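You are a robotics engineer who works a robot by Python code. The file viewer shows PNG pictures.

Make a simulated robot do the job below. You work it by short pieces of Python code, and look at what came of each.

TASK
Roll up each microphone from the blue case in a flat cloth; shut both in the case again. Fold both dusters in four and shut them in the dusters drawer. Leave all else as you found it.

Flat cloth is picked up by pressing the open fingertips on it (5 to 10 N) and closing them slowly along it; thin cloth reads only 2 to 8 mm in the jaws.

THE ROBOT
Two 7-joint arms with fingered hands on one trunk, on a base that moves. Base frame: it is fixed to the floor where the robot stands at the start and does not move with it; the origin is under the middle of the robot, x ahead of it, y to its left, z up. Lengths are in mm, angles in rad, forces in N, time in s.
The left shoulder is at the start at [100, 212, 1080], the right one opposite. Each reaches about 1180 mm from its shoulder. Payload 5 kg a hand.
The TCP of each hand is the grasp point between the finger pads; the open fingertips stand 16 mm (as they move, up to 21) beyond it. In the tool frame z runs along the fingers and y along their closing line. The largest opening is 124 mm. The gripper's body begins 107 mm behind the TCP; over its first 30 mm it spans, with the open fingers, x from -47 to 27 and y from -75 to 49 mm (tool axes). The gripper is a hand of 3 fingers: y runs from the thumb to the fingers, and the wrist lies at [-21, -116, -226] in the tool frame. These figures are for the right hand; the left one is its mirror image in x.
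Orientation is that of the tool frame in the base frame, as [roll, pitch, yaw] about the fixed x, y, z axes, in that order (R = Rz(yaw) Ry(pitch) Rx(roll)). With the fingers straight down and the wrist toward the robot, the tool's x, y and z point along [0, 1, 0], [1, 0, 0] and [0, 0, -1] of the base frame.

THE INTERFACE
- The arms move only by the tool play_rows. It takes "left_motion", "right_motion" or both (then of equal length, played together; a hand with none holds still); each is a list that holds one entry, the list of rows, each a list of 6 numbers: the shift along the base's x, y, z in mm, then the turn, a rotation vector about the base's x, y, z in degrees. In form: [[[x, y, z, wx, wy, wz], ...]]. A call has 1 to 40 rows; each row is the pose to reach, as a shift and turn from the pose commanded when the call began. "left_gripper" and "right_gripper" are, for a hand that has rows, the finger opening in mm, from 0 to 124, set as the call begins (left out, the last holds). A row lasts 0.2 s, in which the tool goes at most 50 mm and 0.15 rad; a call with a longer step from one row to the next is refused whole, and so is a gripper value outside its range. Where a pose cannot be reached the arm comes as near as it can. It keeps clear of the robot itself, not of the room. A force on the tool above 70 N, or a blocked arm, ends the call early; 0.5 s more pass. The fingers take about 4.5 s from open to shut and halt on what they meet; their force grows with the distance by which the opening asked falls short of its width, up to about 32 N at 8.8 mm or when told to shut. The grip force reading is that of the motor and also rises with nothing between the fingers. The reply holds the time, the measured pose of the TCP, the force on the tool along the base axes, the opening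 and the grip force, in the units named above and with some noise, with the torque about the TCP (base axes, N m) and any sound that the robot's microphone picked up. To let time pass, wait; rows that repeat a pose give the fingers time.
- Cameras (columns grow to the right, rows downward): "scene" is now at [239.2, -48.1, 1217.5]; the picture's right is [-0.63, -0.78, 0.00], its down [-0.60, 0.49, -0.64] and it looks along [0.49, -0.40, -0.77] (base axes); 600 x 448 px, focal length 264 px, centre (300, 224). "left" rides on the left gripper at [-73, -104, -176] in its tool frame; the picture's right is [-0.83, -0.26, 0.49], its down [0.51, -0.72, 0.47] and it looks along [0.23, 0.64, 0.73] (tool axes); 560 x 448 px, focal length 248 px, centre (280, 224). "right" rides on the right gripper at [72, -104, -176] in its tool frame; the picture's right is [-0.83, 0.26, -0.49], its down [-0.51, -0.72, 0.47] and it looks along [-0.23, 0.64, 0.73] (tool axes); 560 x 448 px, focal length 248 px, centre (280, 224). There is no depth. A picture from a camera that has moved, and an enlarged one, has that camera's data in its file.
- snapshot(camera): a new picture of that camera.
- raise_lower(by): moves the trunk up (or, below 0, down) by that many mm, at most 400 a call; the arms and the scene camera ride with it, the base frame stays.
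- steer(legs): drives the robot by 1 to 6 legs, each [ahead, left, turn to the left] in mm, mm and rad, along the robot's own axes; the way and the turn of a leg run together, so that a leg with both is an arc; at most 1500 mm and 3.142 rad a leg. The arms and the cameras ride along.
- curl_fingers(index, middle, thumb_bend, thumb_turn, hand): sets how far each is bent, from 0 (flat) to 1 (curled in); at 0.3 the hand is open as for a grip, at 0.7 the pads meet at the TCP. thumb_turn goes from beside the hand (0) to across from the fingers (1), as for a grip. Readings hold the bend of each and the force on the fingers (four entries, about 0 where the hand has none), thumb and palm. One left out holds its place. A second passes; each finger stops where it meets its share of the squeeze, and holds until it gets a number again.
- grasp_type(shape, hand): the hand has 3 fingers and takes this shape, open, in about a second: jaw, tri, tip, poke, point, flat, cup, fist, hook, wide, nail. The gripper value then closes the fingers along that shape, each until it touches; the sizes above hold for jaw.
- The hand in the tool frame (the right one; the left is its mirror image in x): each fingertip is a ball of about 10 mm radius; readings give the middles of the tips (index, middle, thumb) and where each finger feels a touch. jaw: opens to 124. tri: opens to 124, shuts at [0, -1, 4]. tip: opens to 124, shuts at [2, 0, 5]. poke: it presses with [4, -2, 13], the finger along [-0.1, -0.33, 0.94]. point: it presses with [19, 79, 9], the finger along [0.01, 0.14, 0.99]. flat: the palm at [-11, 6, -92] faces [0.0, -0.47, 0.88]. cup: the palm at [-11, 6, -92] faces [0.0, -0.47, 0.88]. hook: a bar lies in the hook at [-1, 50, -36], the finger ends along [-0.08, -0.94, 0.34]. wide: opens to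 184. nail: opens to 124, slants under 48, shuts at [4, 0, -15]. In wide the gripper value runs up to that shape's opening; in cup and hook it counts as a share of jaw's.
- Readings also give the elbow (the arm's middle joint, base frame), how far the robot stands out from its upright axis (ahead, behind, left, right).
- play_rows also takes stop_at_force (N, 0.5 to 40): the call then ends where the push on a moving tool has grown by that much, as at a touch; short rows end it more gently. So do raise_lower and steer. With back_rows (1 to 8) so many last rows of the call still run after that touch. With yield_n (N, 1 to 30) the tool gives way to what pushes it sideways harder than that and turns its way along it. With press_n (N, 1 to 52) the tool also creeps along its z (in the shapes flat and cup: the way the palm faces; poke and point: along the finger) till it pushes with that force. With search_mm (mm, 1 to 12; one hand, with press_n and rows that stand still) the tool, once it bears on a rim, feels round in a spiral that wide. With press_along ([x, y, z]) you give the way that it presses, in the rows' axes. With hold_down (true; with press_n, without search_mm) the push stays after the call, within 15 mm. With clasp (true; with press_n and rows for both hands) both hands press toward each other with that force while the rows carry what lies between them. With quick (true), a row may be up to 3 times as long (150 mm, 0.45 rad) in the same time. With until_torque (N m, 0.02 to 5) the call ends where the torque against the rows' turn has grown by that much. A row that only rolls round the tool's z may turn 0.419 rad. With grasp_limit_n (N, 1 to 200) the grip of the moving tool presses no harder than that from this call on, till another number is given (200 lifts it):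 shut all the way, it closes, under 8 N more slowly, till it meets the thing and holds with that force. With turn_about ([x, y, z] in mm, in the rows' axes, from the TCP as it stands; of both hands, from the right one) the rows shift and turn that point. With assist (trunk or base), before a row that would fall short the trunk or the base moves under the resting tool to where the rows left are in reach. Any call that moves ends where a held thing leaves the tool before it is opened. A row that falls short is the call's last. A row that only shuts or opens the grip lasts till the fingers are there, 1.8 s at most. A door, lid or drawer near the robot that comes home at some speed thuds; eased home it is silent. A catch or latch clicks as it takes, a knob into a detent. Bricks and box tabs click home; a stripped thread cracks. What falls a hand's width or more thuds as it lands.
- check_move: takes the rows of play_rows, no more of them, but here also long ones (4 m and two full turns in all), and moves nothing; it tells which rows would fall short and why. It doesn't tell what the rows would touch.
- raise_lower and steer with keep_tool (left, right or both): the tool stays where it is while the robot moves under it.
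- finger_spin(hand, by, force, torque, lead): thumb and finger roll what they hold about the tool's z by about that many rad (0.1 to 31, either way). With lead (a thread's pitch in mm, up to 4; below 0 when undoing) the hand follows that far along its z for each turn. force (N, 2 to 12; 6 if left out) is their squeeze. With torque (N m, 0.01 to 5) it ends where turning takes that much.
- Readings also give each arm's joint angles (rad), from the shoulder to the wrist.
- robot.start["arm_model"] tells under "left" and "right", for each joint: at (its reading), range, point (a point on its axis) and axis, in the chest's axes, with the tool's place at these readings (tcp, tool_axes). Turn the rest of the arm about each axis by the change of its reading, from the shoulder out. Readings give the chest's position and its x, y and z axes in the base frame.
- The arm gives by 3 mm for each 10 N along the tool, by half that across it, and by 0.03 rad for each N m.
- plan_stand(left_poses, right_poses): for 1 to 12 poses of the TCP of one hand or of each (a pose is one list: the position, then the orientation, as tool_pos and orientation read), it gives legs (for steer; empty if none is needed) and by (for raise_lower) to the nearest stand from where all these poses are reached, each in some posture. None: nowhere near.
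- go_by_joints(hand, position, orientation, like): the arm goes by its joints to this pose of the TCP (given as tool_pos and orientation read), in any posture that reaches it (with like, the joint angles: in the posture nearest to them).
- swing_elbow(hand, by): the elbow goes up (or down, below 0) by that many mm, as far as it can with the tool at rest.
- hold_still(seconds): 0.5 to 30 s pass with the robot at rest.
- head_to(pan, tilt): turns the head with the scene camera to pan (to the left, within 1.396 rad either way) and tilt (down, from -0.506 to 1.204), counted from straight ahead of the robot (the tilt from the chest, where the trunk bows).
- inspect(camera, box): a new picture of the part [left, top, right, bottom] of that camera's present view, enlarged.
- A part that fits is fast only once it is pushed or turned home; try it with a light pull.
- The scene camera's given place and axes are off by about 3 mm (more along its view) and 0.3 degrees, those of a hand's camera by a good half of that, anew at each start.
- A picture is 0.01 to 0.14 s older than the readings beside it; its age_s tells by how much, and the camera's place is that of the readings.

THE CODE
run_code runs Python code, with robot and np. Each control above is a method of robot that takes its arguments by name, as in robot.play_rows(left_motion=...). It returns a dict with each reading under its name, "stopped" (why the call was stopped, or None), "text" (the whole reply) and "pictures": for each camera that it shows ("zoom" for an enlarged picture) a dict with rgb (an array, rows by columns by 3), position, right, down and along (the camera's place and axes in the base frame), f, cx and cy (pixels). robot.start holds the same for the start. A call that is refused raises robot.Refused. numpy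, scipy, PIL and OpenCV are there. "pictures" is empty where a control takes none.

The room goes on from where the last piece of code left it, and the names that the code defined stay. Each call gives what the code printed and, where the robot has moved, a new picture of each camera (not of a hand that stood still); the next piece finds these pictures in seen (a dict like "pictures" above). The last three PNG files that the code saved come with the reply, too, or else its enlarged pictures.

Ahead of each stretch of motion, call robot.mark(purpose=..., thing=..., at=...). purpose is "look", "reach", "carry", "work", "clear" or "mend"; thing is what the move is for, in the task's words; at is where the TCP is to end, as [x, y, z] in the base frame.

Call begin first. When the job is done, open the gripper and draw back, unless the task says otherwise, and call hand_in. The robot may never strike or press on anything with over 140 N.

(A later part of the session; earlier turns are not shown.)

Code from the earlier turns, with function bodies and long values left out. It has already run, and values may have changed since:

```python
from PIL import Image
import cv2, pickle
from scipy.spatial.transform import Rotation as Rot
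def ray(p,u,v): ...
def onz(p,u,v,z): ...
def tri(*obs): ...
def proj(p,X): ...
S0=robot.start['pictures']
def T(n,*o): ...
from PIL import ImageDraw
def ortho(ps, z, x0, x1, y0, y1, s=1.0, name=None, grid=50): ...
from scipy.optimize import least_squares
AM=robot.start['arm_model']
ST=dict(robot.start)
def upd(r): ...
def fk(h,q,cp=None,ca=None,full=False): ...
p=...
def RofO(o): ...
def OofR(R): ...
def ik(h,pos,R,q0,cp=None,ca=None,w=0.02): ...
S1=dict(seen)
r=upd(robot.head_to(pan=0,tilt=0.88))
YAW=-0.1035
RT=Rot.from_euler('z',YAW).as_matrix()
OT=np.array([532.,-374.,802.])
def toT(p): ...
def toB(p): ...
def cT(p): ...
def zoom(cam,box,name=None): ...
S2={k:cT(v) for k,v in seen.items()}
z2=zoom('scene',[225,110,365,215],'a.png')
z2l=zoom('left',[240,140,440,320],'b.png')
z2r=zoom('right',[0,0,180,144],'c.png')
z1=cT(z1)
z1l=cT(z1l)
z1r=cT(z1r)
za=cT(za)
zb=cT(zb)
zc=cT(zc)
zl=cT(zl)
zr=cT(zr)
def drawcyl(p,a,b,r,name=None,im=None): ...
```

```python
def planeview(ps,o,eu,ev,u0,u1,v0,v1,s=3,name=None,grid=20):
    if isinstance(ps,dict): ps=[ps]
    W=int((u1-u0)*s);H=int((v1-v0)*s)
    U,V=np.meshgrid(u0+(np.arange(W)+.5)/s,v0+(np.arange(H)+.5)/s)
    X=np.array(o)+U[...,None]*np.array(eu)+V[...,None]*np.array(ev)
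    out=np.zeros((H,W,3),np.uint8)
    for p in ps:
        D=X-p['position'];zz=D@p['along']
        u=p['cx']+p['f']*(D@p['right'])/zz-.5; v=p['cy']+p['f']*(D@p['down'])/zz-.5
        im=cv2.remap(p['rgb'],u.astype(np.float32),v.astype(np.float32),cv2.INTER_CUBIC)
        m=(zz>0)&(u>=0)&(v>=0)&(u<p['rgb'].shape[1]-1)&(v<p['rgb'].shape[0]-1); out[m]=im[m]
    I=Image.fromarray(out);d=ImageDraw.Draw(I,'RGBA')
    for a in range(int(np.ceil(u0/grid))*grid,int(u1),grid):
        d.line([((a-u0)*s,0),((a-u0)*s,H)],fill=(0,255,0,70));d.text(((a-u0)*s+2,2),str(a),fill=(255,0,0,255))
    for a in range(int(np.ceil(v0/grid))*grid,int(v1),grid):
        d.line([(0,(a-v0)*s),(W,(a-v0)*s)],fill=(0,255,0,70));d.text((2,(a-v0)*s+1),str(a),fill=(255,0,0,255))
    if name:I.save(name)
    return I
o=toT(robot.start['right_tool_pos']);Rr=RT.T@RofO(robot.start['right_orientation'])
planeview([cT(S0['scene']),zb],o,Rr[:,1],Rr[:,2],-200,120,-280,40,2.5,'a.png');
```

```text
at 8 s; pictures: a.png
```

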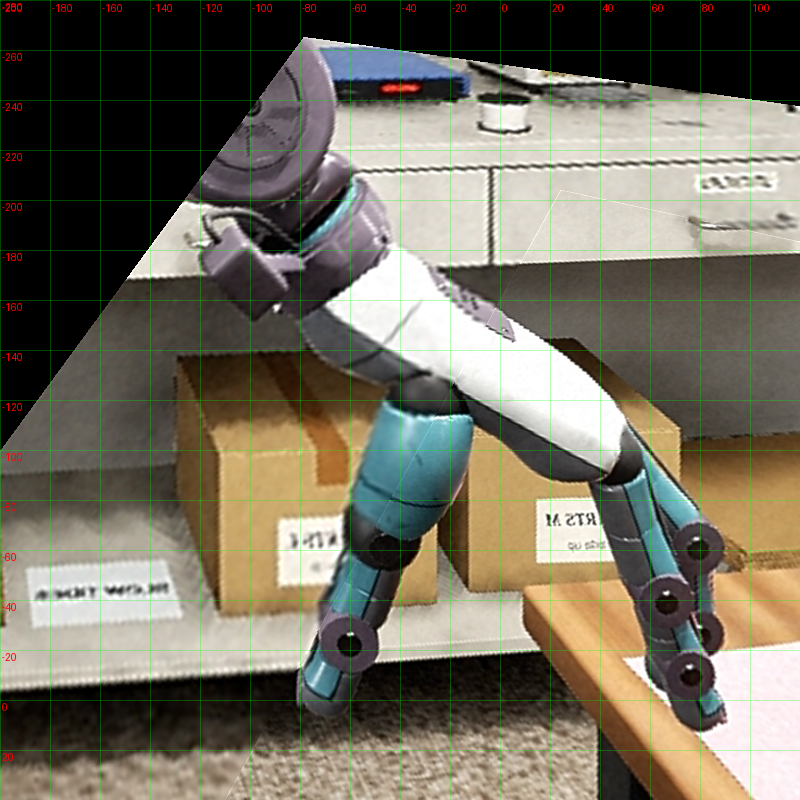

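```python
R0=np.array([[0,1,0],[1,0,0],[0,0,-1.]]).T
def RR(yaw=0,tilt=0,roll=0):
    # table-frame tool orientation. yaw: to the left; tilt>0: fingers point forward (wrist low); roll: about the closing line (>0: fingers point to the hand's left)
    return Rot.from_euler('z',yaw,degrees=True).as_matrix()@Rot.from_euler('y',-tilt,degrees=True).as_matrix()@Rot.from_euler('x',roll,degrees=True).as_matrix()@R0
def ikT(h,p,R,q0,w=0.02): return ik(h,toB(p),RT@R,np.array(q0,float),w=w)
def elb(h,q): return toT(fk(h,q,full=True)[2][3])
def manifold(h,p,R,n=60):
    rng=np.random.default_rng(0); lo,hi=np.array(AM[h]['range']).T; out=[]
    for i in range(n):
        q,e=ikT(h,p,R,rng.uniform(lo,hi),w=0.001)
        if e<0.01: out.append((elb(h,q),q,np.min(np.minimum(q-lo,hi-q))))
    out.sort(key=lambda t:t[0][2]); return out
for e,q,m in manifold('left',[429,104,30],RR(-26),50): print(e,np.round(q,2).tolist(),round(m,2))
```

```text
[-85.6 194.6 115.7] [1.06, -0.04, -0.04, 1.33, 0.23, -1.37, -0.38] 0.36
[-86.2 179.9 116.2] [1.06, -0.08, 0.01, 1.33, 0.19, -1.38, -0.42] 0.32
[-84.1 217.2 116.4] [1.06, 0.01, -0.11, 1.33, -2.85, 1.36, 2.82] 0.01
[-84.1 217.3 116.4] [1.06, 0.01, -0.11, 1.33, -2.85, 1.36, 2.82] 0.01
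[-77.3 276.7 127.8] [1.09, 0.15, -0.31, 1.33, -2.7, 1.3, 2.97] 0.04
[-75.6 287.3 131.4] [1.1, 0.17, -0.34, 1.33, -2.68, 1.29, 2.99] 0.01
[-80.3  49.7 160.7] [1.13, -0.39, 0.47, 1.33, -0.16, -1.39, -0.77] 0.01
[-60.3 356.  169.4] [1.19, 0.34, -0.62, 1.33, 0.65, -1.18, 0.03] 0.74
[-46.5 395.3 208. ] [1.28, 0.44, -0.84, 1.33, -2.37, 1.09, -2.99] 0.01
[-36.  416.6 239. ] [1.36, 0.49, -1.0, 1.33, -2.29, 1.02, -2.91] 0.09
[-34.9 418.5 242.3] [1.37, 0.5, -1.01, 1.33, 0.86, -1.01, 0.24] 0.9
[-34.6 418.9 243.2] [1.38, 0.5, -1.02, 1.33, 0.86, -1.01, 0.24] 0.9
[-26.6 430.6 267.8] [1.44, 0.53, -1.14, 1.33, -2.22, 0.96, -2.85] 0.15
[-21.8 436.1 282.7] [1.48, 0.54, -1.22, 1.33, 0.95, -0.92, 0.32] 0.94
[-20.7 437.3 286.3] [1.49, 0.55, -1.23, 1.33, 0.96, -0.91, 0.33] 0.95
[-10.5 444.9 318.9] [1.59, 0.57, -1.39, 1.33, 1.02, -0.84, 0.39] 0.97
[ 14.4 443.2 402. ] [1.83, 0.56, -1.8, 1.33, 1.18, -0.65, 0.54] 0.77
[ 20.6 437.7 423.9] [1.89, 0.55, -1.91, 1.33, -1.92, 0.59, -2.57] 0.43
[ 22.7 435.4 431.1] [1.91, 0.54, -1.94, 1.33, -1.91, 0.57, -2.56] 0.45
[ 28.2 427.7 451. ] [1.96, 0.52, -2.04, 1.33, -1.87, 0.52, -2.52] 0.48
[ 32.6 419.9 467.1] [2.01, 0.5, -2.12, 1.33, 1.3, -0.47, 0.65] 0.45
[ 37.1 410.3 483.8] [2.05, 0.47, -2.2, 1.33, 1.34, -0.43, 0.67] 0.37
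[ 42.9 394.1 506.4] [2.11, 0.43, -2.31, 1.33, -1.75, 0.36, -2.43] 0.25
at 8 s; pictures: none, as the robot has not moved
```

```python
for nm,p,R in [('sil',[445,-82,20],RR(88)),('place',[200,-207,20],RR(0)),('flat',[60,-207,30],RR(0,28))]:
    print(nm)
    for e,q,m in manifold('right',p,R,24):
        if m>0.25: print(e,np.round(q,2).tolist(),round(m,2))
ortho([z2],29,300,580,-180,240,2.4,'a.png',grid=20);
ortho([z2l],22,300,580,-180,240,2.4,'b.png',grid=20);
ortho([z1l],29,300,580,-180,240,2.4,'c.png',grid=20);
```

```text
sil
[  19.8 -220.8  242.7] [1.4, 0.04, -0.14, 0.68, 0.79, -1.58, -1.44] 0.43
[  22.9 -254.8  252.8] [1.43, 0.13, -0.43, 0.68, 1.07, -1.5, -1.38] 0.51
[  25.4 -270.6  261.7] [1.45, 0.18, -0.58, 0.68, 1.21, -1.45, -1.36] 0.56
[  53.7 -321.1  365.3] [1.75, 0.32, -1.66, 0.68, -0.92, 1.11, 1.73] 0.64
[  54.1 -321.   366.5] [1.75, 0.32, -1.67, 0.68, -0.91, 1.1, 1.73] 0.64
place
[-285.7 -153.7   13.2] [0.58, -0.12, 0.14, 2.06, -0.05, -1.57, -0.17] 0.28
[-290.3 -284.2   15.3] [0.57, 0.17, -0.06, 2.06, 0.11, -1.56, 0.14] 0.45
[-220.4 -544.3  184.6] [0.88, 0.83, -0.74, 2.06, 0.44, -1.33, 0.88] 0.45
[-191.6 -575.1  247.6] [1.08, 0.94, -1.01, 2.06, 0.49, -1.25, 1.05] 0.45
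[-132.7 -593.2  372.5] [1.62, 1.01, -1.67, 2.06, 0.54, -1.09, 1.36] 0.45
[-116. -589.  407.] [1.78, 1.0, -1.86, 2.06, -2.59, 1.04, -1.69] 0.27
[ -83.1 -568.9  474.3] [2.04, 0.92, -2.2, 2.06, 0.54, -0.95, 1.64] 0.37
flat
at 8 s; pictures: a.png, b.png, c.png
```

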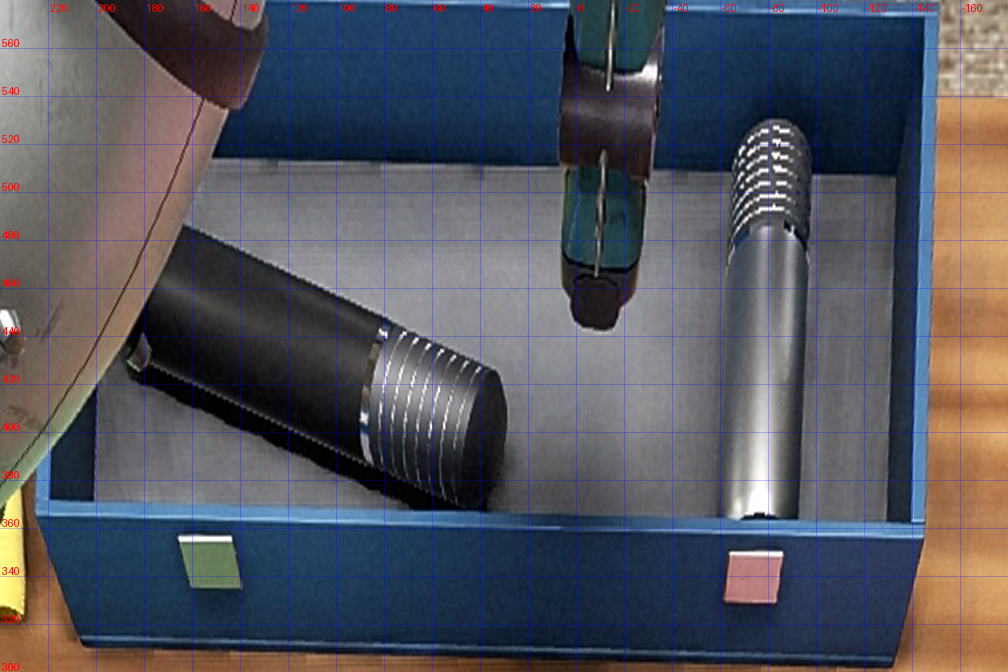

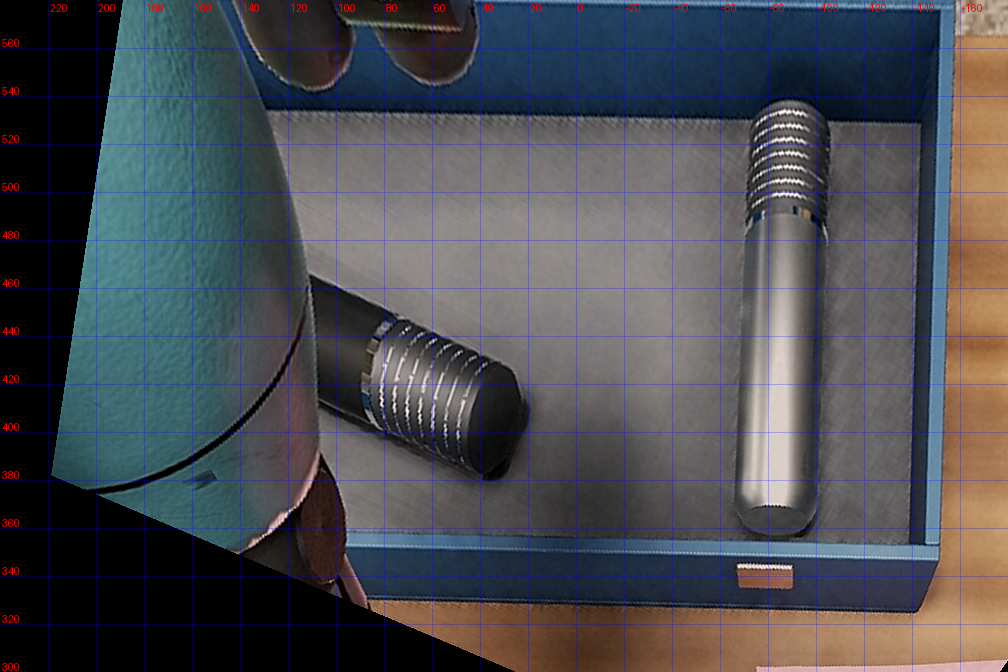

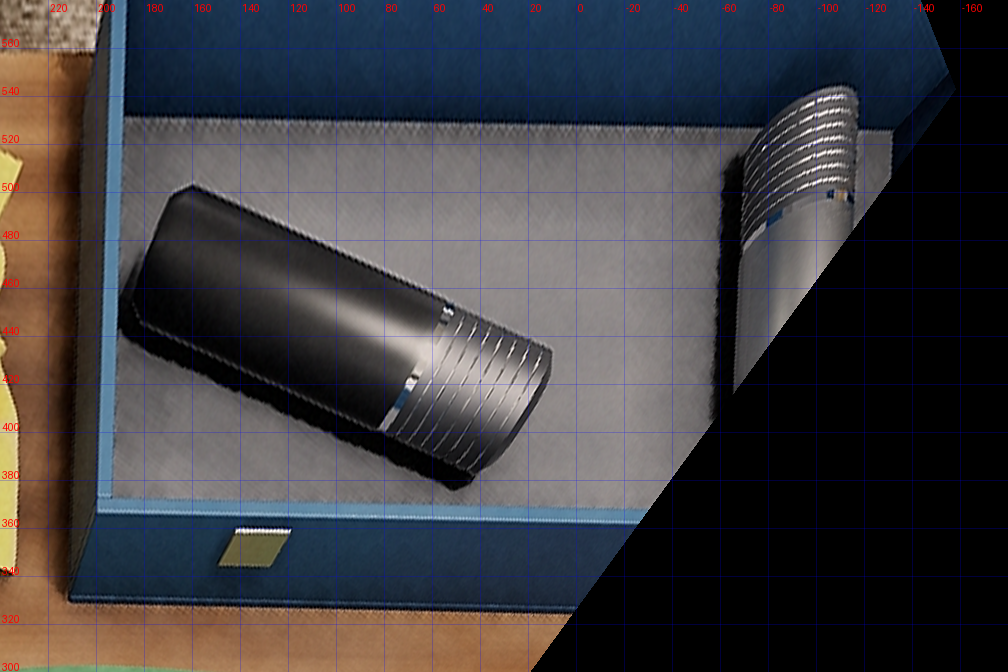

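```python
def pose(h): return toT(ST[h+'_tool_pos']), RT.T@RofO(ST[h+'_orientation'])
def ang(Ra,Rb): return np.linalg.norm(Rot.from_matrix(Rb@Ra.T).as_rotvec())
def slerp(Ra,Rb,t): return Rot.from_rotvec(Rot.from_matrix(Rb@Ra.T).as_rotvec()*t).as_matrix()@Ra
def dense(wps,v,w,blend):
    # wps: list of (p,R); returns samples equally spaced in 'rows'
    ps=[];qs=[];ss=[0];d=[]
    for (a,Ra),(b,Rb) in zip(wps[:-1],wps[1:]):
        d.append(max(np.linalg.norm(np.array(b,float)-a)/v,ang(Ra,Rb)/w,1e-6))
    S=np.r_[0,np.cumsum(d)]
    def at(s):
        s=min(max(s,0),S[-1]); i=min(np.searchsorted(S,s,'right')-1,len(d)-1); t=(s-S[i])/d[i]
        return np.array(wps[i][0],float)*(1-t)+np.array(wps[i+1][0],float)*t, slerp(wps[i][1],wps[i+1][1],t)
    def f(s):
        b=min(blend,s,S[-1]-s)
        if b<1e-6: return at(s)
        L=[at(s+x) for x in np.linspace(-b,b,7)]
        return np.mean([l[0] for l in L],0), Rot.from_matrix([l[1] for l in L]).mean().as_matrix()
    return f,S[-1]
def ease(n):
    k=np.arange(n)+.5; v=np.minimum(np.minimum(k,n-k)/2.0,1); return np.cumsum(v)/v.sum(), v.sum()
def plan(W,v=42,w=0.125,blend=0.8,nmin=2):
    F={h:dense([pose(h)]+[(np.array(p,float),R) for p,R in W[h]],v,w,blend) for h in W}
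    Smax=max(F[h][1] for h in F); n=nmin
    while ease(n)[1]<Smax: n+=1
    return {h:[F[h][0](t*F[h][1]) for t in ease(n)[0]] for h in F}
def rows_of(h,poses,start=None):
    p0,R0_=start or pose(h)
    return [[float(x) for x in np.r_[RT@(np.array(p)-p0),np.degrees(RT@Rot.from_matrix(R@R0_.T).as_rotvec())]] for p,R in poses]
def yaw_of(R): return np.degrees(np.arctan2(R[1,1],R[0,1]))
def rep(r=None,hs=('left','right')):
    if r is not None and r.get('stopped'): print('STOPPED:',r['stopped'])
    if r is not None:
        keys=('clock','left_','right_','trunk travel','robot x','stands out','chest','head pan')
        ex=[l for l in r['text'].split('\n') if not l.startswith(keys)]
        if ex: print(' | '.join(ex))
    for h in hs:
        p,R=pose(h)
        print(h[0].upper(),'p',p,'z^',np.round(R[:,2],2).tolist(),'yaw %.0f'%yaw_of(R),'F',RT.T@np.array(ST[h+'_force']),'w',ST[h+'_width'],'g',ST[h+'_finger_force'],'ff',ST[h+'_finger forces'],'elb',toT(ST[h+'_elbow']).round(),'q',np.round(ST[h+'_joint angles'],2).tolist())
def play(PL,gl=None,gr=None,quiet=False,hold=0,**kw):
    n=len(next(iter(PL.values())))
    if hold: PL={h:PL[h]+[PL[h][-1]]*hold for h in PL}; n+=hold
    a={h+'_motion':[rows_of(h,PL[h])] for h in PL}
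    if gl is not None: a['left_gripper']=gl
    if gr is not None: a['right_gripper']=gr
    if 'press_along' in kw: kw['press_along']=[float(x) for x in RT@np.array(kw['press_along'],float)]
    r=upd(robot.play_rows(**a,**kw))
    global LAST; LAST=r
    if not quiet or r['stopped']: rep(r,list(PL))
    return r
def chk(PL):
    t=robot.check_move(**{h+'_motion':[rows_of(h,PL[h])] for h in PL})['text']
    print(len(next(iter(PL.values()))),'rows:',t.split('\n')[0] if t.startswith('every') else t); return t.startswith('every')
def go(L=None,R=None,gl=None,gr=None,v=42,w=0.125,blend=0.8,nmin=2,check=True,**kw):
    W={h:x for h,x in(('left',L),('right',R)) if x is not None}
    PL=plan(W,v,w,blend,nmin)
    if check:
        t=robot.check_move(**{h+'_motion':[rows_of(h,PL[h])] for h in PL})['text']
        if not t.startswith('every'): print(t); raise RuntimeError('not in reach')
    return play(PL,gl,gr,**kw)
def mark(purpose,thing,at): robot.mark(purpose=purpose,thing=thing,at=[float(x) for x in toB(at)])
def tips(h):
    p,R=pose(h); return np.array([p+R@np.array(t) for t in ST[h+'_fingertips']])
def snap(c): return cT(robot.snapshot(camera=c)['pictures'][c])
def zoomat(cam,X,half,name=None):
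    s=snap(cam); u,v=proj(s,X); H,W=s['rgb'].shape[:2]
    hw=half; hh=half*H/W
    u=np.clip(u,hw,W-hw); v=np.clip(v,hh,H-hh)
    return zoom(cam,[u-hw,v-hh,u+hw,v+hh],name)
mark('reach','black microphone',[437,101,130])
go(L=[([437,101,135],RR(-25))],gl=84)
qs=np.array(ST['right_joint angles'])
qt,e=ikT('right',[440,-82,135],RR(88),[1.7,0.35,-1.2,0.75,1.8,-1.25,-1.35]); print(np.round(qt,2).tolist(),e)
for t in np.linspace(0,1,9):
    q=qs+(qt-qs)*t; print(toT(fk('right',q)[0]),elb('right',q))
```

```text
left joints allow a turn about the tool's z of: [1.571, -1.745]
L p [436.8 100.6 134.8] z^ [-0.0, 0.01, -1.0] yaw -25 F [ 0.  -0.1  0. ] w 85.1 g 0.1 ff [0.0, 0.0, 0.0, 0.1, 0.0, 0.1] elb [-22. 393. 242.] q [1.38, 0.43, -0.78, 1.39, 0.79, -1.26, 0.18]
[1.71, 0.39, -1.22, 0.87, 1.81, -1.31, -1.17] 7.298587784094647e-05
[ -54.1 -554.5  279.9] [-454.6 -515.9  839.6]
[  24.3 -645.3  257. ] [-471.6 -601.8  740.1]
[  88.5 -709.3  205.6] [-454.6 -659.8  627.2]
[ 152.6 -724.   133.6] [-403.1 -686.   516.3]
[ 224.6 -678.2   63.1] [-322.4 -678.5  422. ]
[ 301.4 -575.6   18.9] [-223.1 -637.9  355.9]
[ 372.  -430.6   16.4] [-119.1 -567.1  324.7]
[ 422.3 -261.    57.9] [ -25.5 -471.1  329.3]
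[440. -82. 135.] [  43.4 -356.7  364.7]
at 10 s; pictures: scene, left
```

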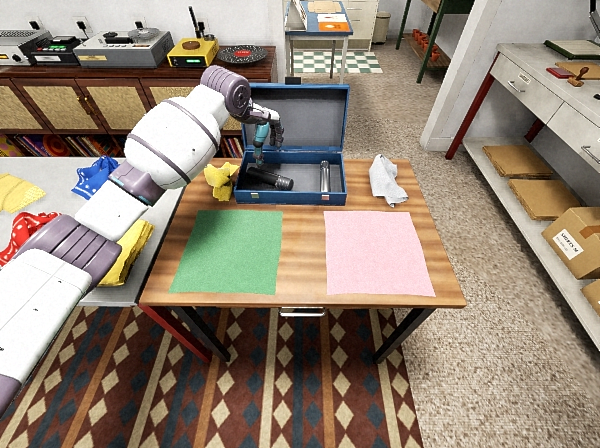

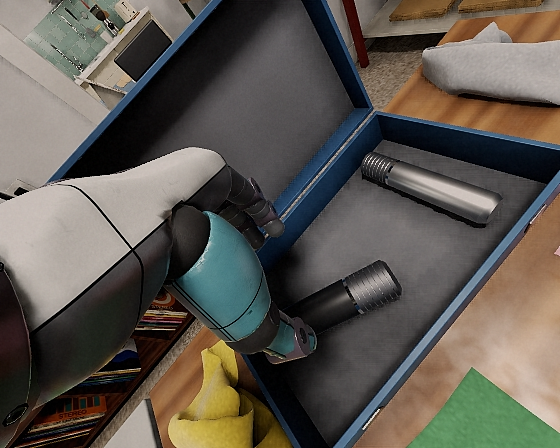

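```python
def sim(h,poses,every=4):
    q=np.array(ST[h+'_joint angles'])
    for i,(p,R) in enumerate(poses):
        q,e=ikT(h,p,R,q)
        if i%every==0 or i==len(poses)-1: print(i,np.array(p),np.round(q,2).tolist(),elb(h,q).round(),round(e,3))
z3l=zoom('left',[260,100,560,340]); z3=zoom('scene',[225,110,365,215])
PL=plan({'right':[([250,-300,230],RR(25)),([436,-82,135],RR(88))]},v=46,w=0.135,blend=3)
sim('right',PL['right']); ok=chk(PL)
if ok:
    mark('reach','silver microphone',[436,-82,135])
    play(PL,gr=52)
```

```text
0 [ -45.3 -547.7  278.3] [0.61, 2.5, -0.9, 2.32, 0.23, 0.06, 1.85] [-445. -518.  839.] 0.0
4 [  84.6 -438.7  257. ] [0.24, 2.46, -0.43, 2.25, 0.29, -0.03, 1.91] [-302. -522.  826.] 0.0
8 [ 216.7 -323.9  231.3] [-0.15, 2.54, -0.02, 2.02, 0.31, 0.04, 1.93] [-157. -476.  791.] 0.0
12 [ 322.9 -214.5  192.8] [-0.51, 2.56, 0.39, 1.66, -0.2, 0.32, 2.13] [ -53. -459.  693.] 0.0
16 [ 413.4 -108.5  146.6] [-1.14, 2.56, 1.3, 1.18, -0.88, 0.91, 2.07] [  20. -442.  473.] 0.141
18 [436. -82. 135.] [-1.14, 2.56, 1.29, 1.2, -0.84, 0.89, 1.94] [  20. -442.  472.] 0.524
19 rows: right hand would fall short: row 17, 18, 19 (row 17: joint 1, 2 at its end (1 is at the shoulder); short by 11.0 mm and 0.035 rad; another posture of the arm reaches the last pose; with assist the robot looks for a place from which the rows are in reach)
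right fingertips at the last pose, as now bent (base frame): [[958.0, -429.0, 933.0], [983.0, -432.0, 932.0], [947.0, -572.0, 935.0]]
at 10 s; pictures: scene, 030_zoom.png, 031_zoom.png
```

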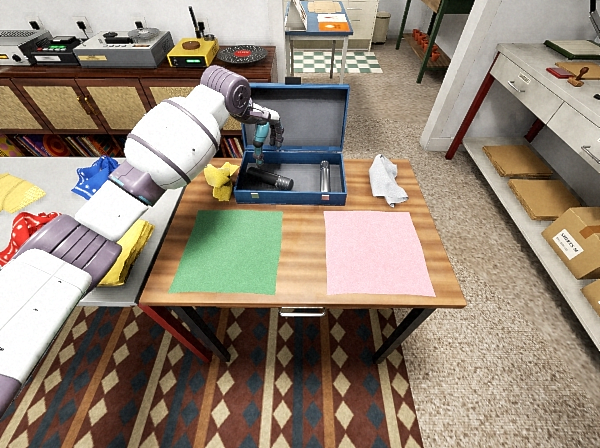

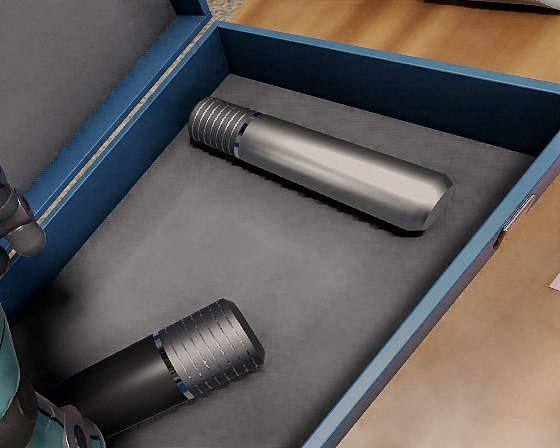

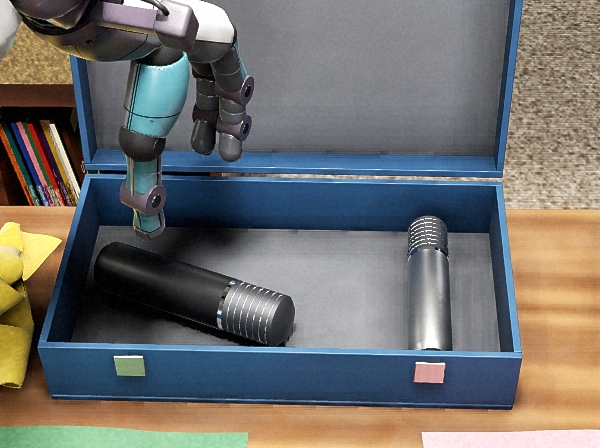

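```python
def gbj(h,p,R,like):
    r=upd(robot.go_by_joints(hand=h,position=[float(x) for x in toB(p)],orientation=OofR(RT@R),like=[float(x) for x in like])); rep(r,[h]); return r
qt,e=ikT('right',[430,-90,170],RR(88),[1.65,0.38,-1.1,0.9,1.7,-1.35,-1.2]); print(np.round(qt,2).tolist(),e)
mark('reach','silver microphone',[430,-90,170])
gbj('right',[430,-90,170],RR(88),qt)
print(ST['clock'],ST['chest position'])
```

```text
[1.68, 0.42, -1.09, 0.96, 1.71, -1.38, -1.1] 3.256223689845768e-05
R p [430.5 -89.2 169.9] z^ [0.0, 0.0, -1.0] yaw 88 F [ 0.1 -0.1 -0.1] w 123.8 g 0.0 ff [0.0, 0.0, 0.1, 0.1, 0.0, 0.0] elb [  38. -372.  365.] q [1.7, 0.42, -1.13, 0.95, 1.75, -1.36, -1.11]
17.9 [115.9, -327.2, 1286.9]
at 18 s; pictures: scene, right
```

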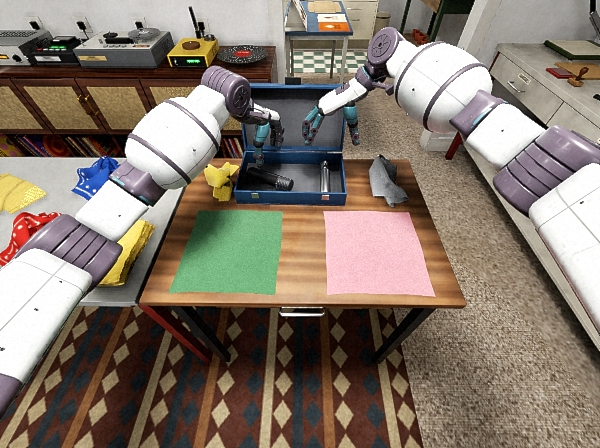

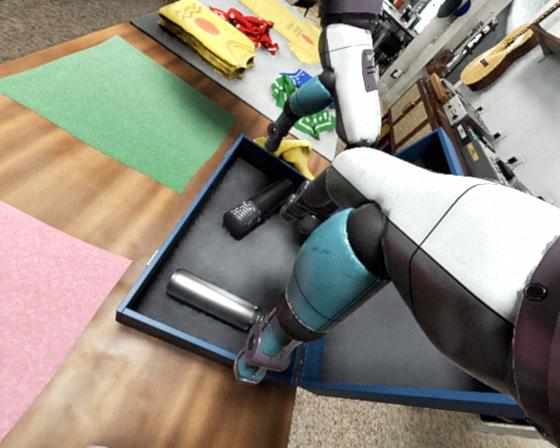

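```python
z4r=zoom('right',[90,120,390,400],'a.png'); z4l=zoom('left',[280,80,560,448],'b.png'); z4=zoom('scene',[220,80,380,215],'c.png')
```

```text
at 18 s; pictures: a.png, b.png, c.png
```

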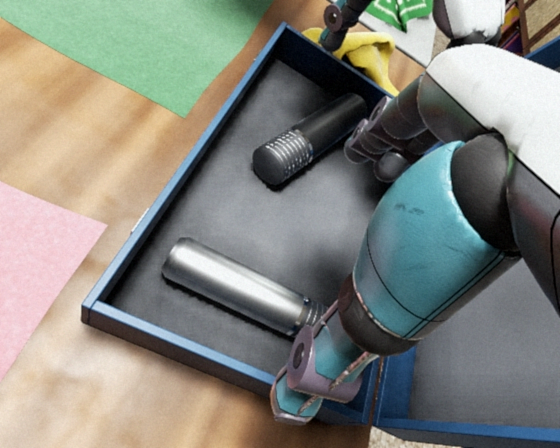

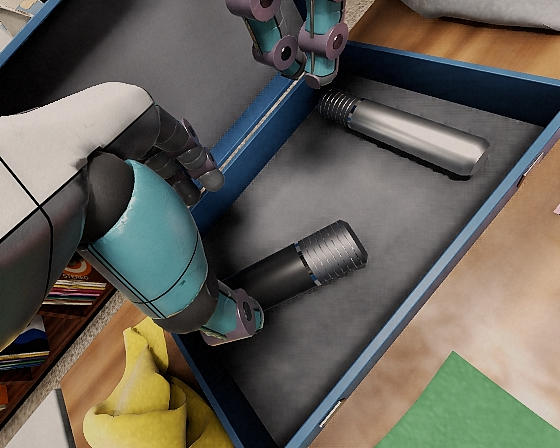

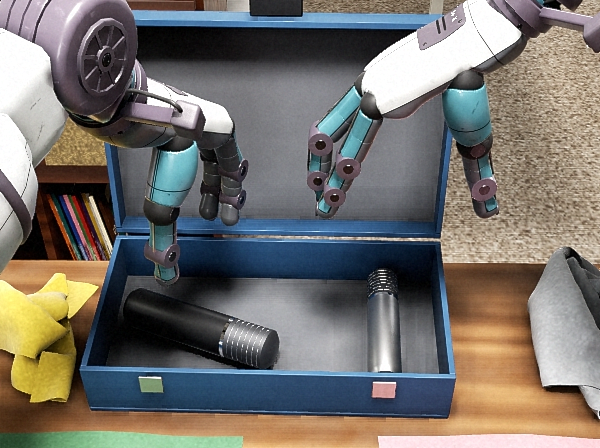

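```python
OBS={
'gFL':[('zc',152,180),('zl',112,315)],
'gFR':[('zc',382,105),('zr',221,98),('z2',248,433),('z2r',26,100),('z1l',479,320),('z1r',190,309),('z4r',186,117),('z4l',455,351)],
'gNR':[('zc',501,243),('zr',24,175)],
'pFL':[('zb',157,186),('zr',312,172),('z2',421,432),('z2l',393,376),('z2r',228,228),('z4r',108,225),('z1r',286,380)],
'pNL':[('zb',291,306),('zr',177,287)],
'cFLb':[('za',194,368),('zl',257,196),('z2',51,399),('z1l',237,384),('z1r',93,208)],
'cFRb':[('za',478,282),('zr',363,201),('z2',513,409),('z2l',475,297),('z2r',351,278),('z1r',345,403)],
'cFLt':[('za',178,322),('zl',243,118),('z2',38,347),('z1l',232,346),('z1r',101,165),('z4r',284,21)],
'cFRt':[('za',478,237),('zr',388,165),('z2',521,358),('z2l',469,262),('z2r',351,210),('z4r',81,307),('z1r',364,373)],
'cBRt':[('za',395,174),('zr',425,123),('z2',502,183),('z2l',313,48),('z2r',528,139),('z3l',217,20),('z1r',421,301)],
'cBLt':[('za',127,238),('zl',145,23),('z1l',133,200),('z1r',213,127),('z3',86,175)],
}
SET={'za':('s',0),'zb':('s',0),'zc':('s',0),'z2':('s',2),'z3':('s',2),'z4':('s',2),'zl':('l',0),'z1l':('l',1),'z2l':('l',2),'z3l':('l',3),'z4l':('l',3),'zr':('r',0),'z1r':('r',1),'z2r':('r',2),'z4r':('r',4)}
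sets=sorted(set(SET.values())); names=list(OBS)
def corr(p,c,dp=np.zeros(3),dr=np.zeros(3)):
    M=np.array([p['right'],p['down'],p['along']]).T
    M2=Rot.from_rotvec(dr).as_matrix()@M@Rot.from_rotvec(c[3:6]).as_matrix()
    q=dict(p);q['position']=p['position']+M@c[:3]+dp;q['right'],q['down'],q['along']=M2.T;return q
X0=np.array([tri(*[(globals()[n],u,v) for n,u,v in OBS[k]])[0] for k in names])
def unpack(x):
    C={k:x[i*6:i*6+6] for i,k in enumerate('slr')}; D={s:x[18+i*6:24+i*6] for i,s in enumerate(sets)}
    o=18+6*len(sets); return C,D,x[o],x[o+1],x[o+2:].reshape(-1,3)
def res(x):
    C,D,zt,zc_,X=unpack(x);r=[]
    for k,Xk in zip(names,X):
        for n,u,v in OBS[k]:
            s=SET[n];p=corr(globals()[n],C[s[0]],D[s][:3],D[s][3:]); r+=list((proj(p,Xk)-[u,v])/1.3)
        r.append((Xk[2]-(zc_ if k.endswith('t') else zt+(1 if k[0] in'gp' else 0)))/0.7)
    for k in C: r+=list(C[k][:3]/(3.5 if k=='s' else 2))+list(C[k][3:]/np.radians(0.3 if k=='s' else .18))
    for s in D: r+=list(D[s][:3]/(0.7 if s[0]=='s' else 3))+list(D[s][3:]/np.radians(0.04 if s[0]=='s' else .25))
    return np.array(r)
sol=least_squares(res,np.r_[np.zeros(18+6*len(sets)),0,56,X0.ravel()],x_scale='jac')
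C,D,zt,zc_,X=unpack(sol.x)
print('rms',np.sqrt(np.mean(sol.fun**2)),'zt',zt,'ztop',zc_)
for k in C: print(k,C[k][:3],np.round(np.degrees(C[k][3:]),2).tolist())
for s in D: print(s,D[s][:3],np.round(np.degrees(D[s][3:]),2).tolist())
for k,x in zip(names,X): print(k,x)
```

```text
rms 0.4640001547322898 zt 3.826086109063041 ztop 58.50914412134399
s [ 1.1 -1.2  4.8] [0.07, 0.12, 0.07]
l [-0.2  2.8  0.7] [-0.14, -0.03, 0.12]
r [ 2.4 -0.1 -1.9] [0.08, 0.08, 0.13]
('l', 0) [-1.7 -0.1 -2.1] [0.07, -0.03, -0.06]
('l', 1) [-0.6  0.8 -0.8] [0.08, 0.16, -0.03]
('l', 2) [0.2 1.8 0.2] [0.04, 0.06, 0.09]
('l', 3) [-0.9  1.5 -1.1] [0.08, 0.05, -0.01]
('r', 0) [ 0.7 -1.3  2.1] [0.03, -0.06, -0.13]
('r', 1) [-0.9 -0.8  2.5] [0.06, -0.08, 0.0]
('r', 2) [-0.3  0.   1.6] [0.07, -0.14, -0.02]
('r', 4) [ 1.4 -0.5 -0.1] [-0.02, -0.05, -0.04]
('s', 0) [ 0.  -0.1 -0.1] [-0.0, 0.01, -0.0]
('s', 2) [ 0.1  0.  -0. ] [0.0, -0.01, -0.0]
gFL [303.7 328.5   4.9]
gFR [302.9  59.1   4.5]
gNR [21.7 66.1  4.7]
pFL [304.1 -70.2   4.5]
pNL [ 21.1 -63.6   4.8]
cFLb [338.5 211.1   4.1]
cFRb [ 328.1 -139.8    4.3]
cFLt [337.3 210.1  58.5]
cFRt [ 327.3 -139.7   58.5]
cBRt [ 538.8 -145.9   58.7]
cBLt [549.6 204.   58.3]
at 18 s; pictures: none, as the robot has not moved
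```

```python
CAL={'scene':C['s'],'left':C['l'],'right':C['r']}
ZT=3.5
def zoom(cam,box,name=None):
    p=robot.inspect(camera=cam,box=[int(round(b)) for b in box])['pictures']['zoom']
    if name: Image.fromarray(p['rgb']).save(name)
    return corr(cT(p),CAL[cam])
def snap(c): return corr(cT(robot.snapshot(camera=c)['pictures'][c]),CAL[c])
def sn(c): return corr(cT(seen[c]),CAL[c])
a=corr(z4,C['s']);b=corr(z4l,C['l']);c=corr(z4r,C['r'])
o1=ortho([a],31,320,560,-160,220,1.6,grid=20);o2=ortho([b],31,320,560,-160,220,1.6,grid=20);o3=ortho([c],24,320,560,-160,220,1.6,grid=20)
ortho([corr(z3,C['s'])],31,320,560,-160,220,2.2,'a.png',grid=20);ortho([b],31,320,560,-160,220,2.2,'b.png',grid=20);ortho([c],24,320,560,-160,220,2.2,'c.png',grid=20)
print(tri((a,224,335),(b,306,264),(c,303,143)), tri((a,382,297),(b,354,112),(c,304,314)))
for h in('left','right'): print([proj(a,t).round() for t in tips(h)])
```

```text
(array([414.6,  79.5,  36. ]), array([2.4, 2.6, 0.8])) (array([473.3, -80.8,  35.5]), array([0.8, 1.9, 2. ]))
[array([233., 214.]), array([211., 210.]), array([171., 272.])]
[array([326., 217.]), array([325., 203.]), array([484., 213.])]
at 18 s; pictures: a.png, b.png, c.png
```

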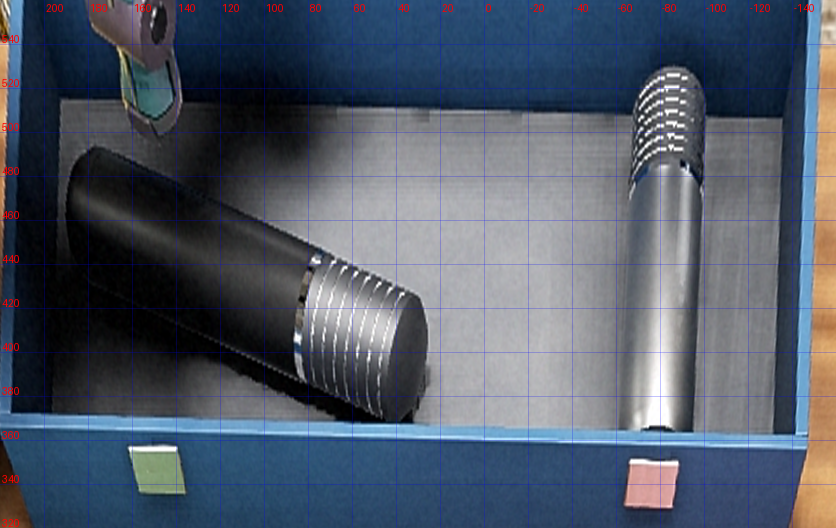

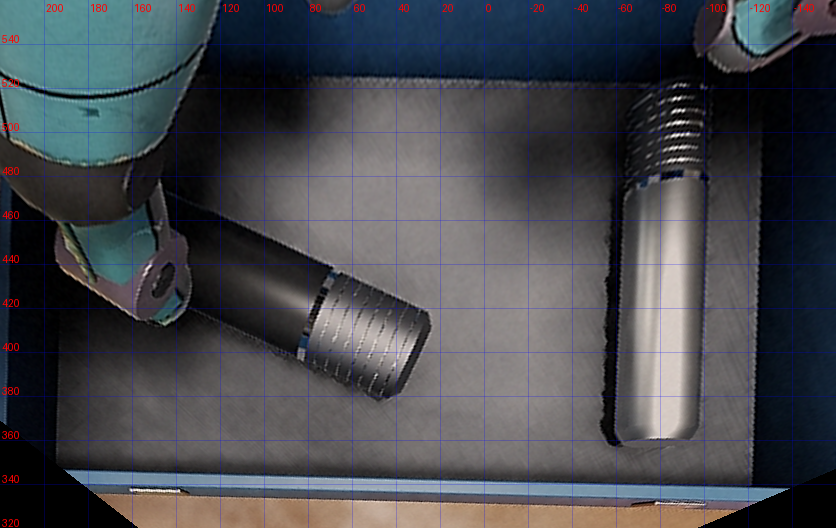

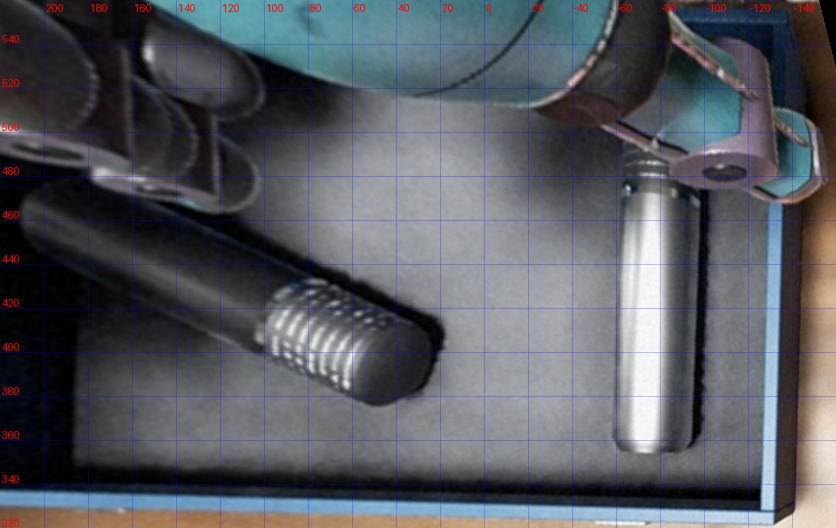

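```python
mark('reach','both microphones',[440,-78,29])
go(L=[([433,106,82],RR(-24))],R=[([440,-78,82],RR(88))],gl=72,gr=52,nmin=11)
go(L=[([433,106,34],RR(-24))],R=[([440,-78,29],RR(88))],v=14,stop_at_force=5)
zoom('scene',[220,80,380,215],'a.png');
```

```text
left joints allow a turn about the tool's z of: [1.571, -2.443] | right joints allow a turn about the tool's z of: [3.491, -0.349]
L p [432.8 105.4  82.2] z^ [-0.0, -0.0, -1.0] yaw -24 F [-0.1 -0.  -0.1] w 71.0 g 0.0 ff [0.0, 0.1, 0.0, 0.0, 0.0, 0.1] elb [-38. 393. 219.] q [1.31, 0.43, -0.78, 1.37, 0.75, -1.19, 0.19]
R p [439.6 -78.1  82. ] z^ [-0.0, -0.01, -1.0] yaw 88 F [ 0.1 -0.2  0.3] w 52.2 g 0.0 ff [0.0, 0.0, 0.0, 0.0, 0.0, 0.1] elb [  39. -339.  332.] q [1.63, 0.35, -1.15, 0.82, 1.73, -1.29, -1.22]
left joints allow a turn about the tool's z of: [1.396, -2.443] | right joints allow a turn about the tool's z of: [3.316, -0.349]
L p [432.8 106.2  34.3] z^ [0.01, -0.0, -1.0] yaw -24 F [-0.1  0.1  0. ] w 71.0 g 0.1 ff [0.1, 0.0, 0.0, 0.0, 0.1, 0.0] elb [-49. 388. 200.] q [1.26, 0.42, -0.79, 1.33, 0.72, -1.11, 0.17]
R p [439.2 -77.3  29.3] z^ [0.0, 0.0, -1.0] yaw 88 F [0.  0.9 0.4] w 51.7 g 0.1 ff [0.0, 0.0, 0.0, 0.1, 1.0, 0.0] elb [  35. -322.  309.] q [1.58, 0.31, -1.13, 0.74, 1.72, -1.26, -1.3]
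at 23 s; pictures: scene, right, left, a.png
```

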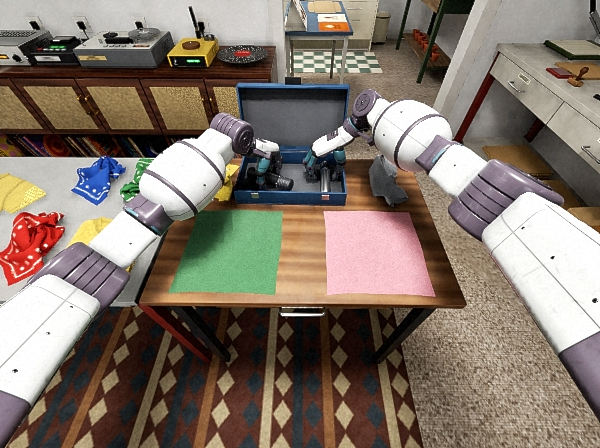

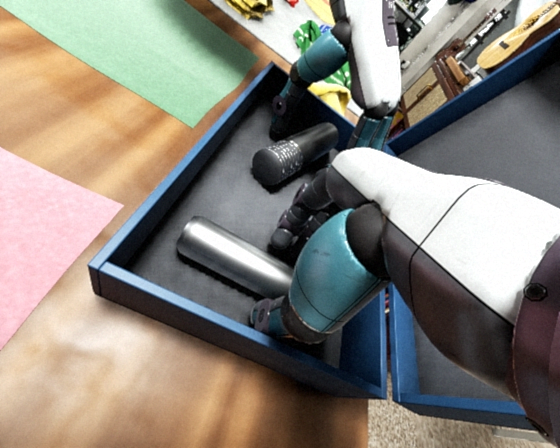

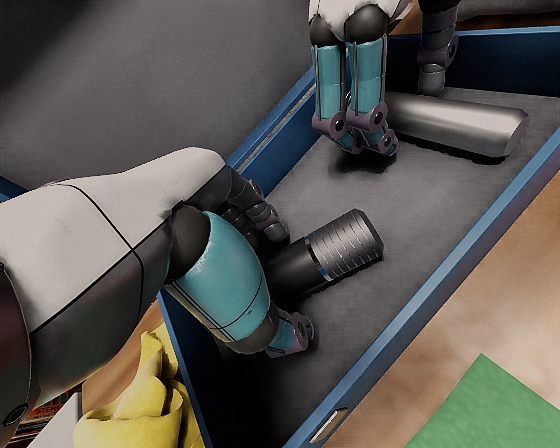

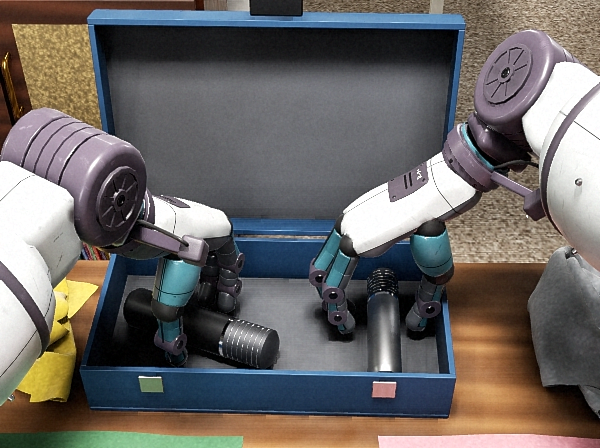

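```python
zk=zoom('scene',[160,150,450,366]); ortho([zk],ZT+1,-30,380,-420,420,1.3,'a.png')
def still(hs,n=1): return {h:[pose(h)]*n for h in hs}
mark('reach','both microphones',[440,-78,29])
play(still(['left','right']),gl=25,gr=15,grasp_limit_n=16)
mark('carry','both microphones',[425,-85,105])
go(L=[([433,104,70],RR(-24)),([415,110,105],RR(-22))],R=[([440,-77,65],RR(88)),([430,-82,105],RR(86))],v=25)
```

```text
left joints allow a turn about the tool's z of: [1.396, -2.443] | right joints allow a turn about the tool's z of: [3.316, -0.349]
L p [433.  106.2  33.9] z^ [0.01, -0.0, -1.0] yaw -24 F [-0.5 -0.2 -0.2] w 39.0 g 16.3 ff [9.0, 4.3, 0.0, 0.0, 13.7, 0.0] elb [-49. 388. 200.] q [1.26, 0.42, -0.79, 1.33, 0.72, -1.11, 0.17]
R p [439.2 -77.8  28.9] z^ [-0.0, 0.01, -1.0] yaw 88 F [-0.4 -0.1  0.2] w 32.2 g 15.4 ff [8.1, 5.4, 0.1, 0.0, 13.9, 0.0] elb [  35. -322.  309.] q [1.58, 0.31, -1.13, 0.74, 1.72, -1.26, -1.3]
left joints allow a turn about the tool's z of: [1.92, -1.571] | right joints allow a turn about the tool's z of: [3.665, -0.524]
L p [415.6 110.2 104.8] z^ [-0.0, 0.01, -1.0] yaw -22 F [-0.2 -0.1 -3.2] w 38.4 g 16.1 ff [8.8, 5.2, 0.1, 0.0, 14.0, 0.0] elb [-42. 408. 221.] q [1.31, 0.46, -0.78, 1.46, 0.73, -1.25, 0.26]
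R p [430.5 -82.6 104.7] z^ [0.0, -0.01, -1.0] yaw 86 F [ 0.1  0.  -2.3] w 31.4 g 16.1 ff [7.8, 5.3, 0.1, 0.1, 13.6, 0.1] elb [  32. -365.  335.] q [1.64, 0.4, -1.15, 0.93, 1.72, -1.28, -1.12]
at 27 s; pictures: scene, right, left, a.png
```

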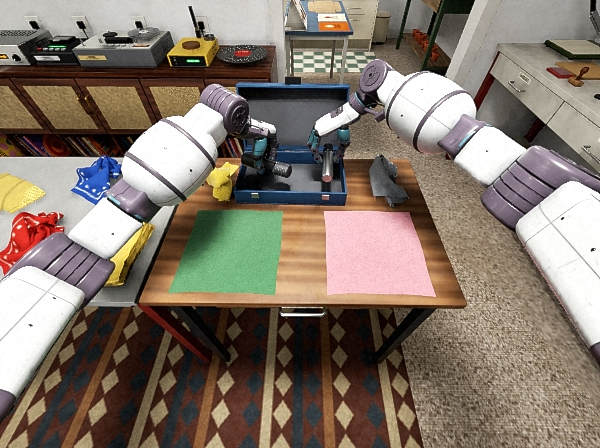

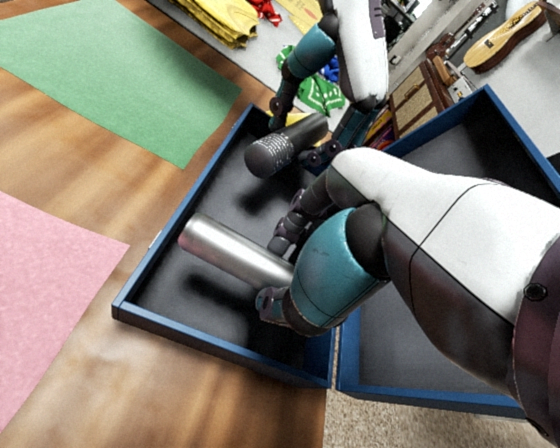

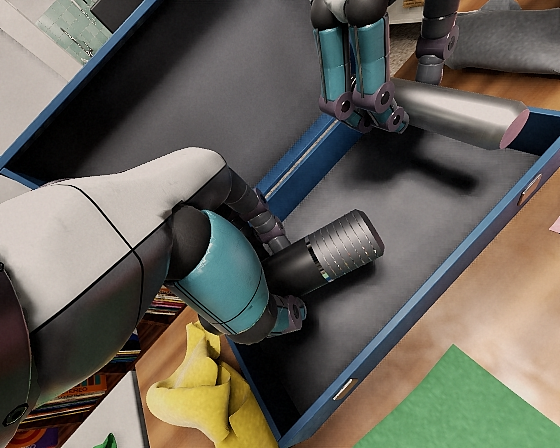

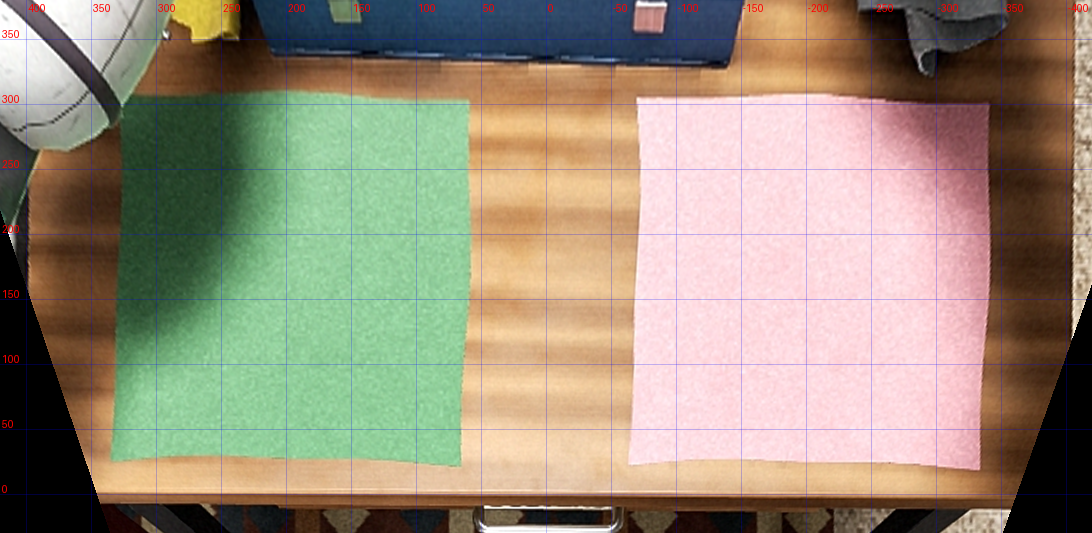

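```python
mark('carry','both microphones',[165,-204,27])
go(L=[([260,170,105],RR(-8)),([145,196,80],RR(0)),([145,196,46],RR(0))],R=[([270,-180,105],RR(35)),([165,-204,75],RR(0)),([165,-204,41],RR(0))],v=38,blend=1.5)
zk=zoom('scene',[160,150,450,366],'a.png')
```

```text
left joints allow a turn about the tool's z of: [4.189, -0.698] | right joints allow a turn about the tool's z of: [1.745, -4.014]
L p [144.7 195.7  45.9] z^ [0.0, 0.0, -1.0] yaw 0 F [-0.1 -0.  -2.7] w 38.2 g 15.8 ff [9.3, 4.7, 0.0, 0.0, 14.1, 0.0] elb [-244.  551.  172.] q [0.81, 0.82, -0.69, 2.22, 0.4, -1.45, 0.91]
R p [ 164.7 -203.9   41.3] z^ [-0.0, 0.0, -1.0] yaw 0 F [-0.2 -0.2 -2.1] w 31.2 g 16.2 ff [7.1, 5.6, 0.0, 0.0, 13.0, 0.1] elb [-188. -600.  298.] q [1.23, 1.03, -1.2, 2.17, 0.52, -1.25, 1.18]
at 30 s; pictures: scene, right, left, a.png
```

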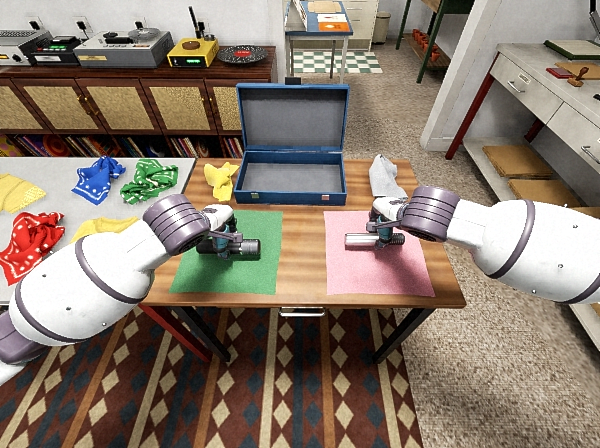

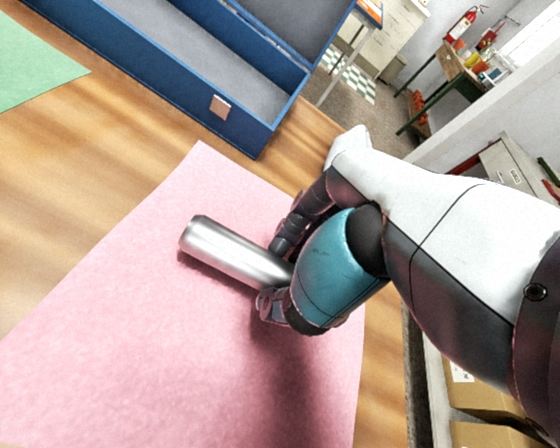

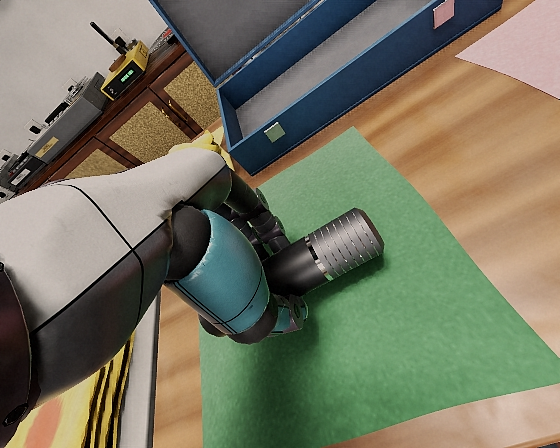

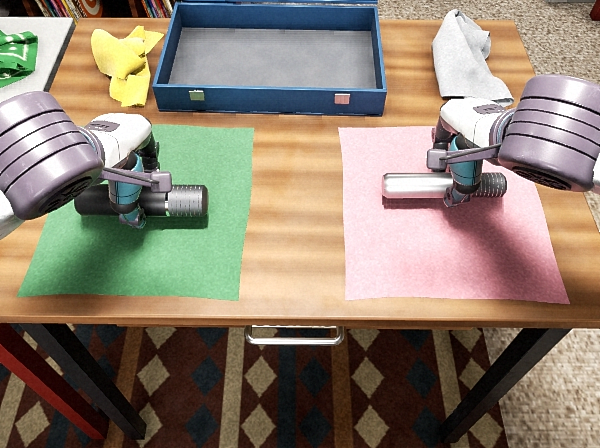

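```python
go(L=[([145,196,27],RR(0))],R=[([165,-204,22],RR(0))],v=3,stop_at_force=2.0)
```

```text
STOPPED: stopped in row 9 (right hand): the force on the tool changed by as much as was asked; the commanded pose now lies on the row's line, as far along as the tool got
left joints allow a turn about the tool's z of: [4.189, -0.873] | right joints allow a turn about the tool's z of: [1.745, -4.014] | stopped in row 9 (right hand): the force on the tool changed by as much as was asked; the commanded pose now lies on the row's line, as far along as the tool got
L p [145.8 195.8  27.9] z^ [-0.0, 0.0, -1.0] yaw -0 F [-0.1  0.2 -3. ] w 38.0 g 15.6 ff [8.8, 5.6, 0.0, 0.0, 14.3, 0.1] elb [-250.  549.  167.] q [0.79, 0.82, -0.7, 2.19, 0.39, -1.42, 0.91]
R p [ 165.7 -204.    23.5] z^ [0.01, -0.0, -1.0] yaw -0 F [ 0.2 -0.2 -1.6] w 31.2 g 16.1 ff [7.5, 5.4, 0.0, 0.0, 13.3, 0.0] elb [-189. -596.  289.] q [1.2, 1.02, -1.2, 2.15, 0.48, -1.24, 1.19]
at 33 s; pictures: scene, right, left
```

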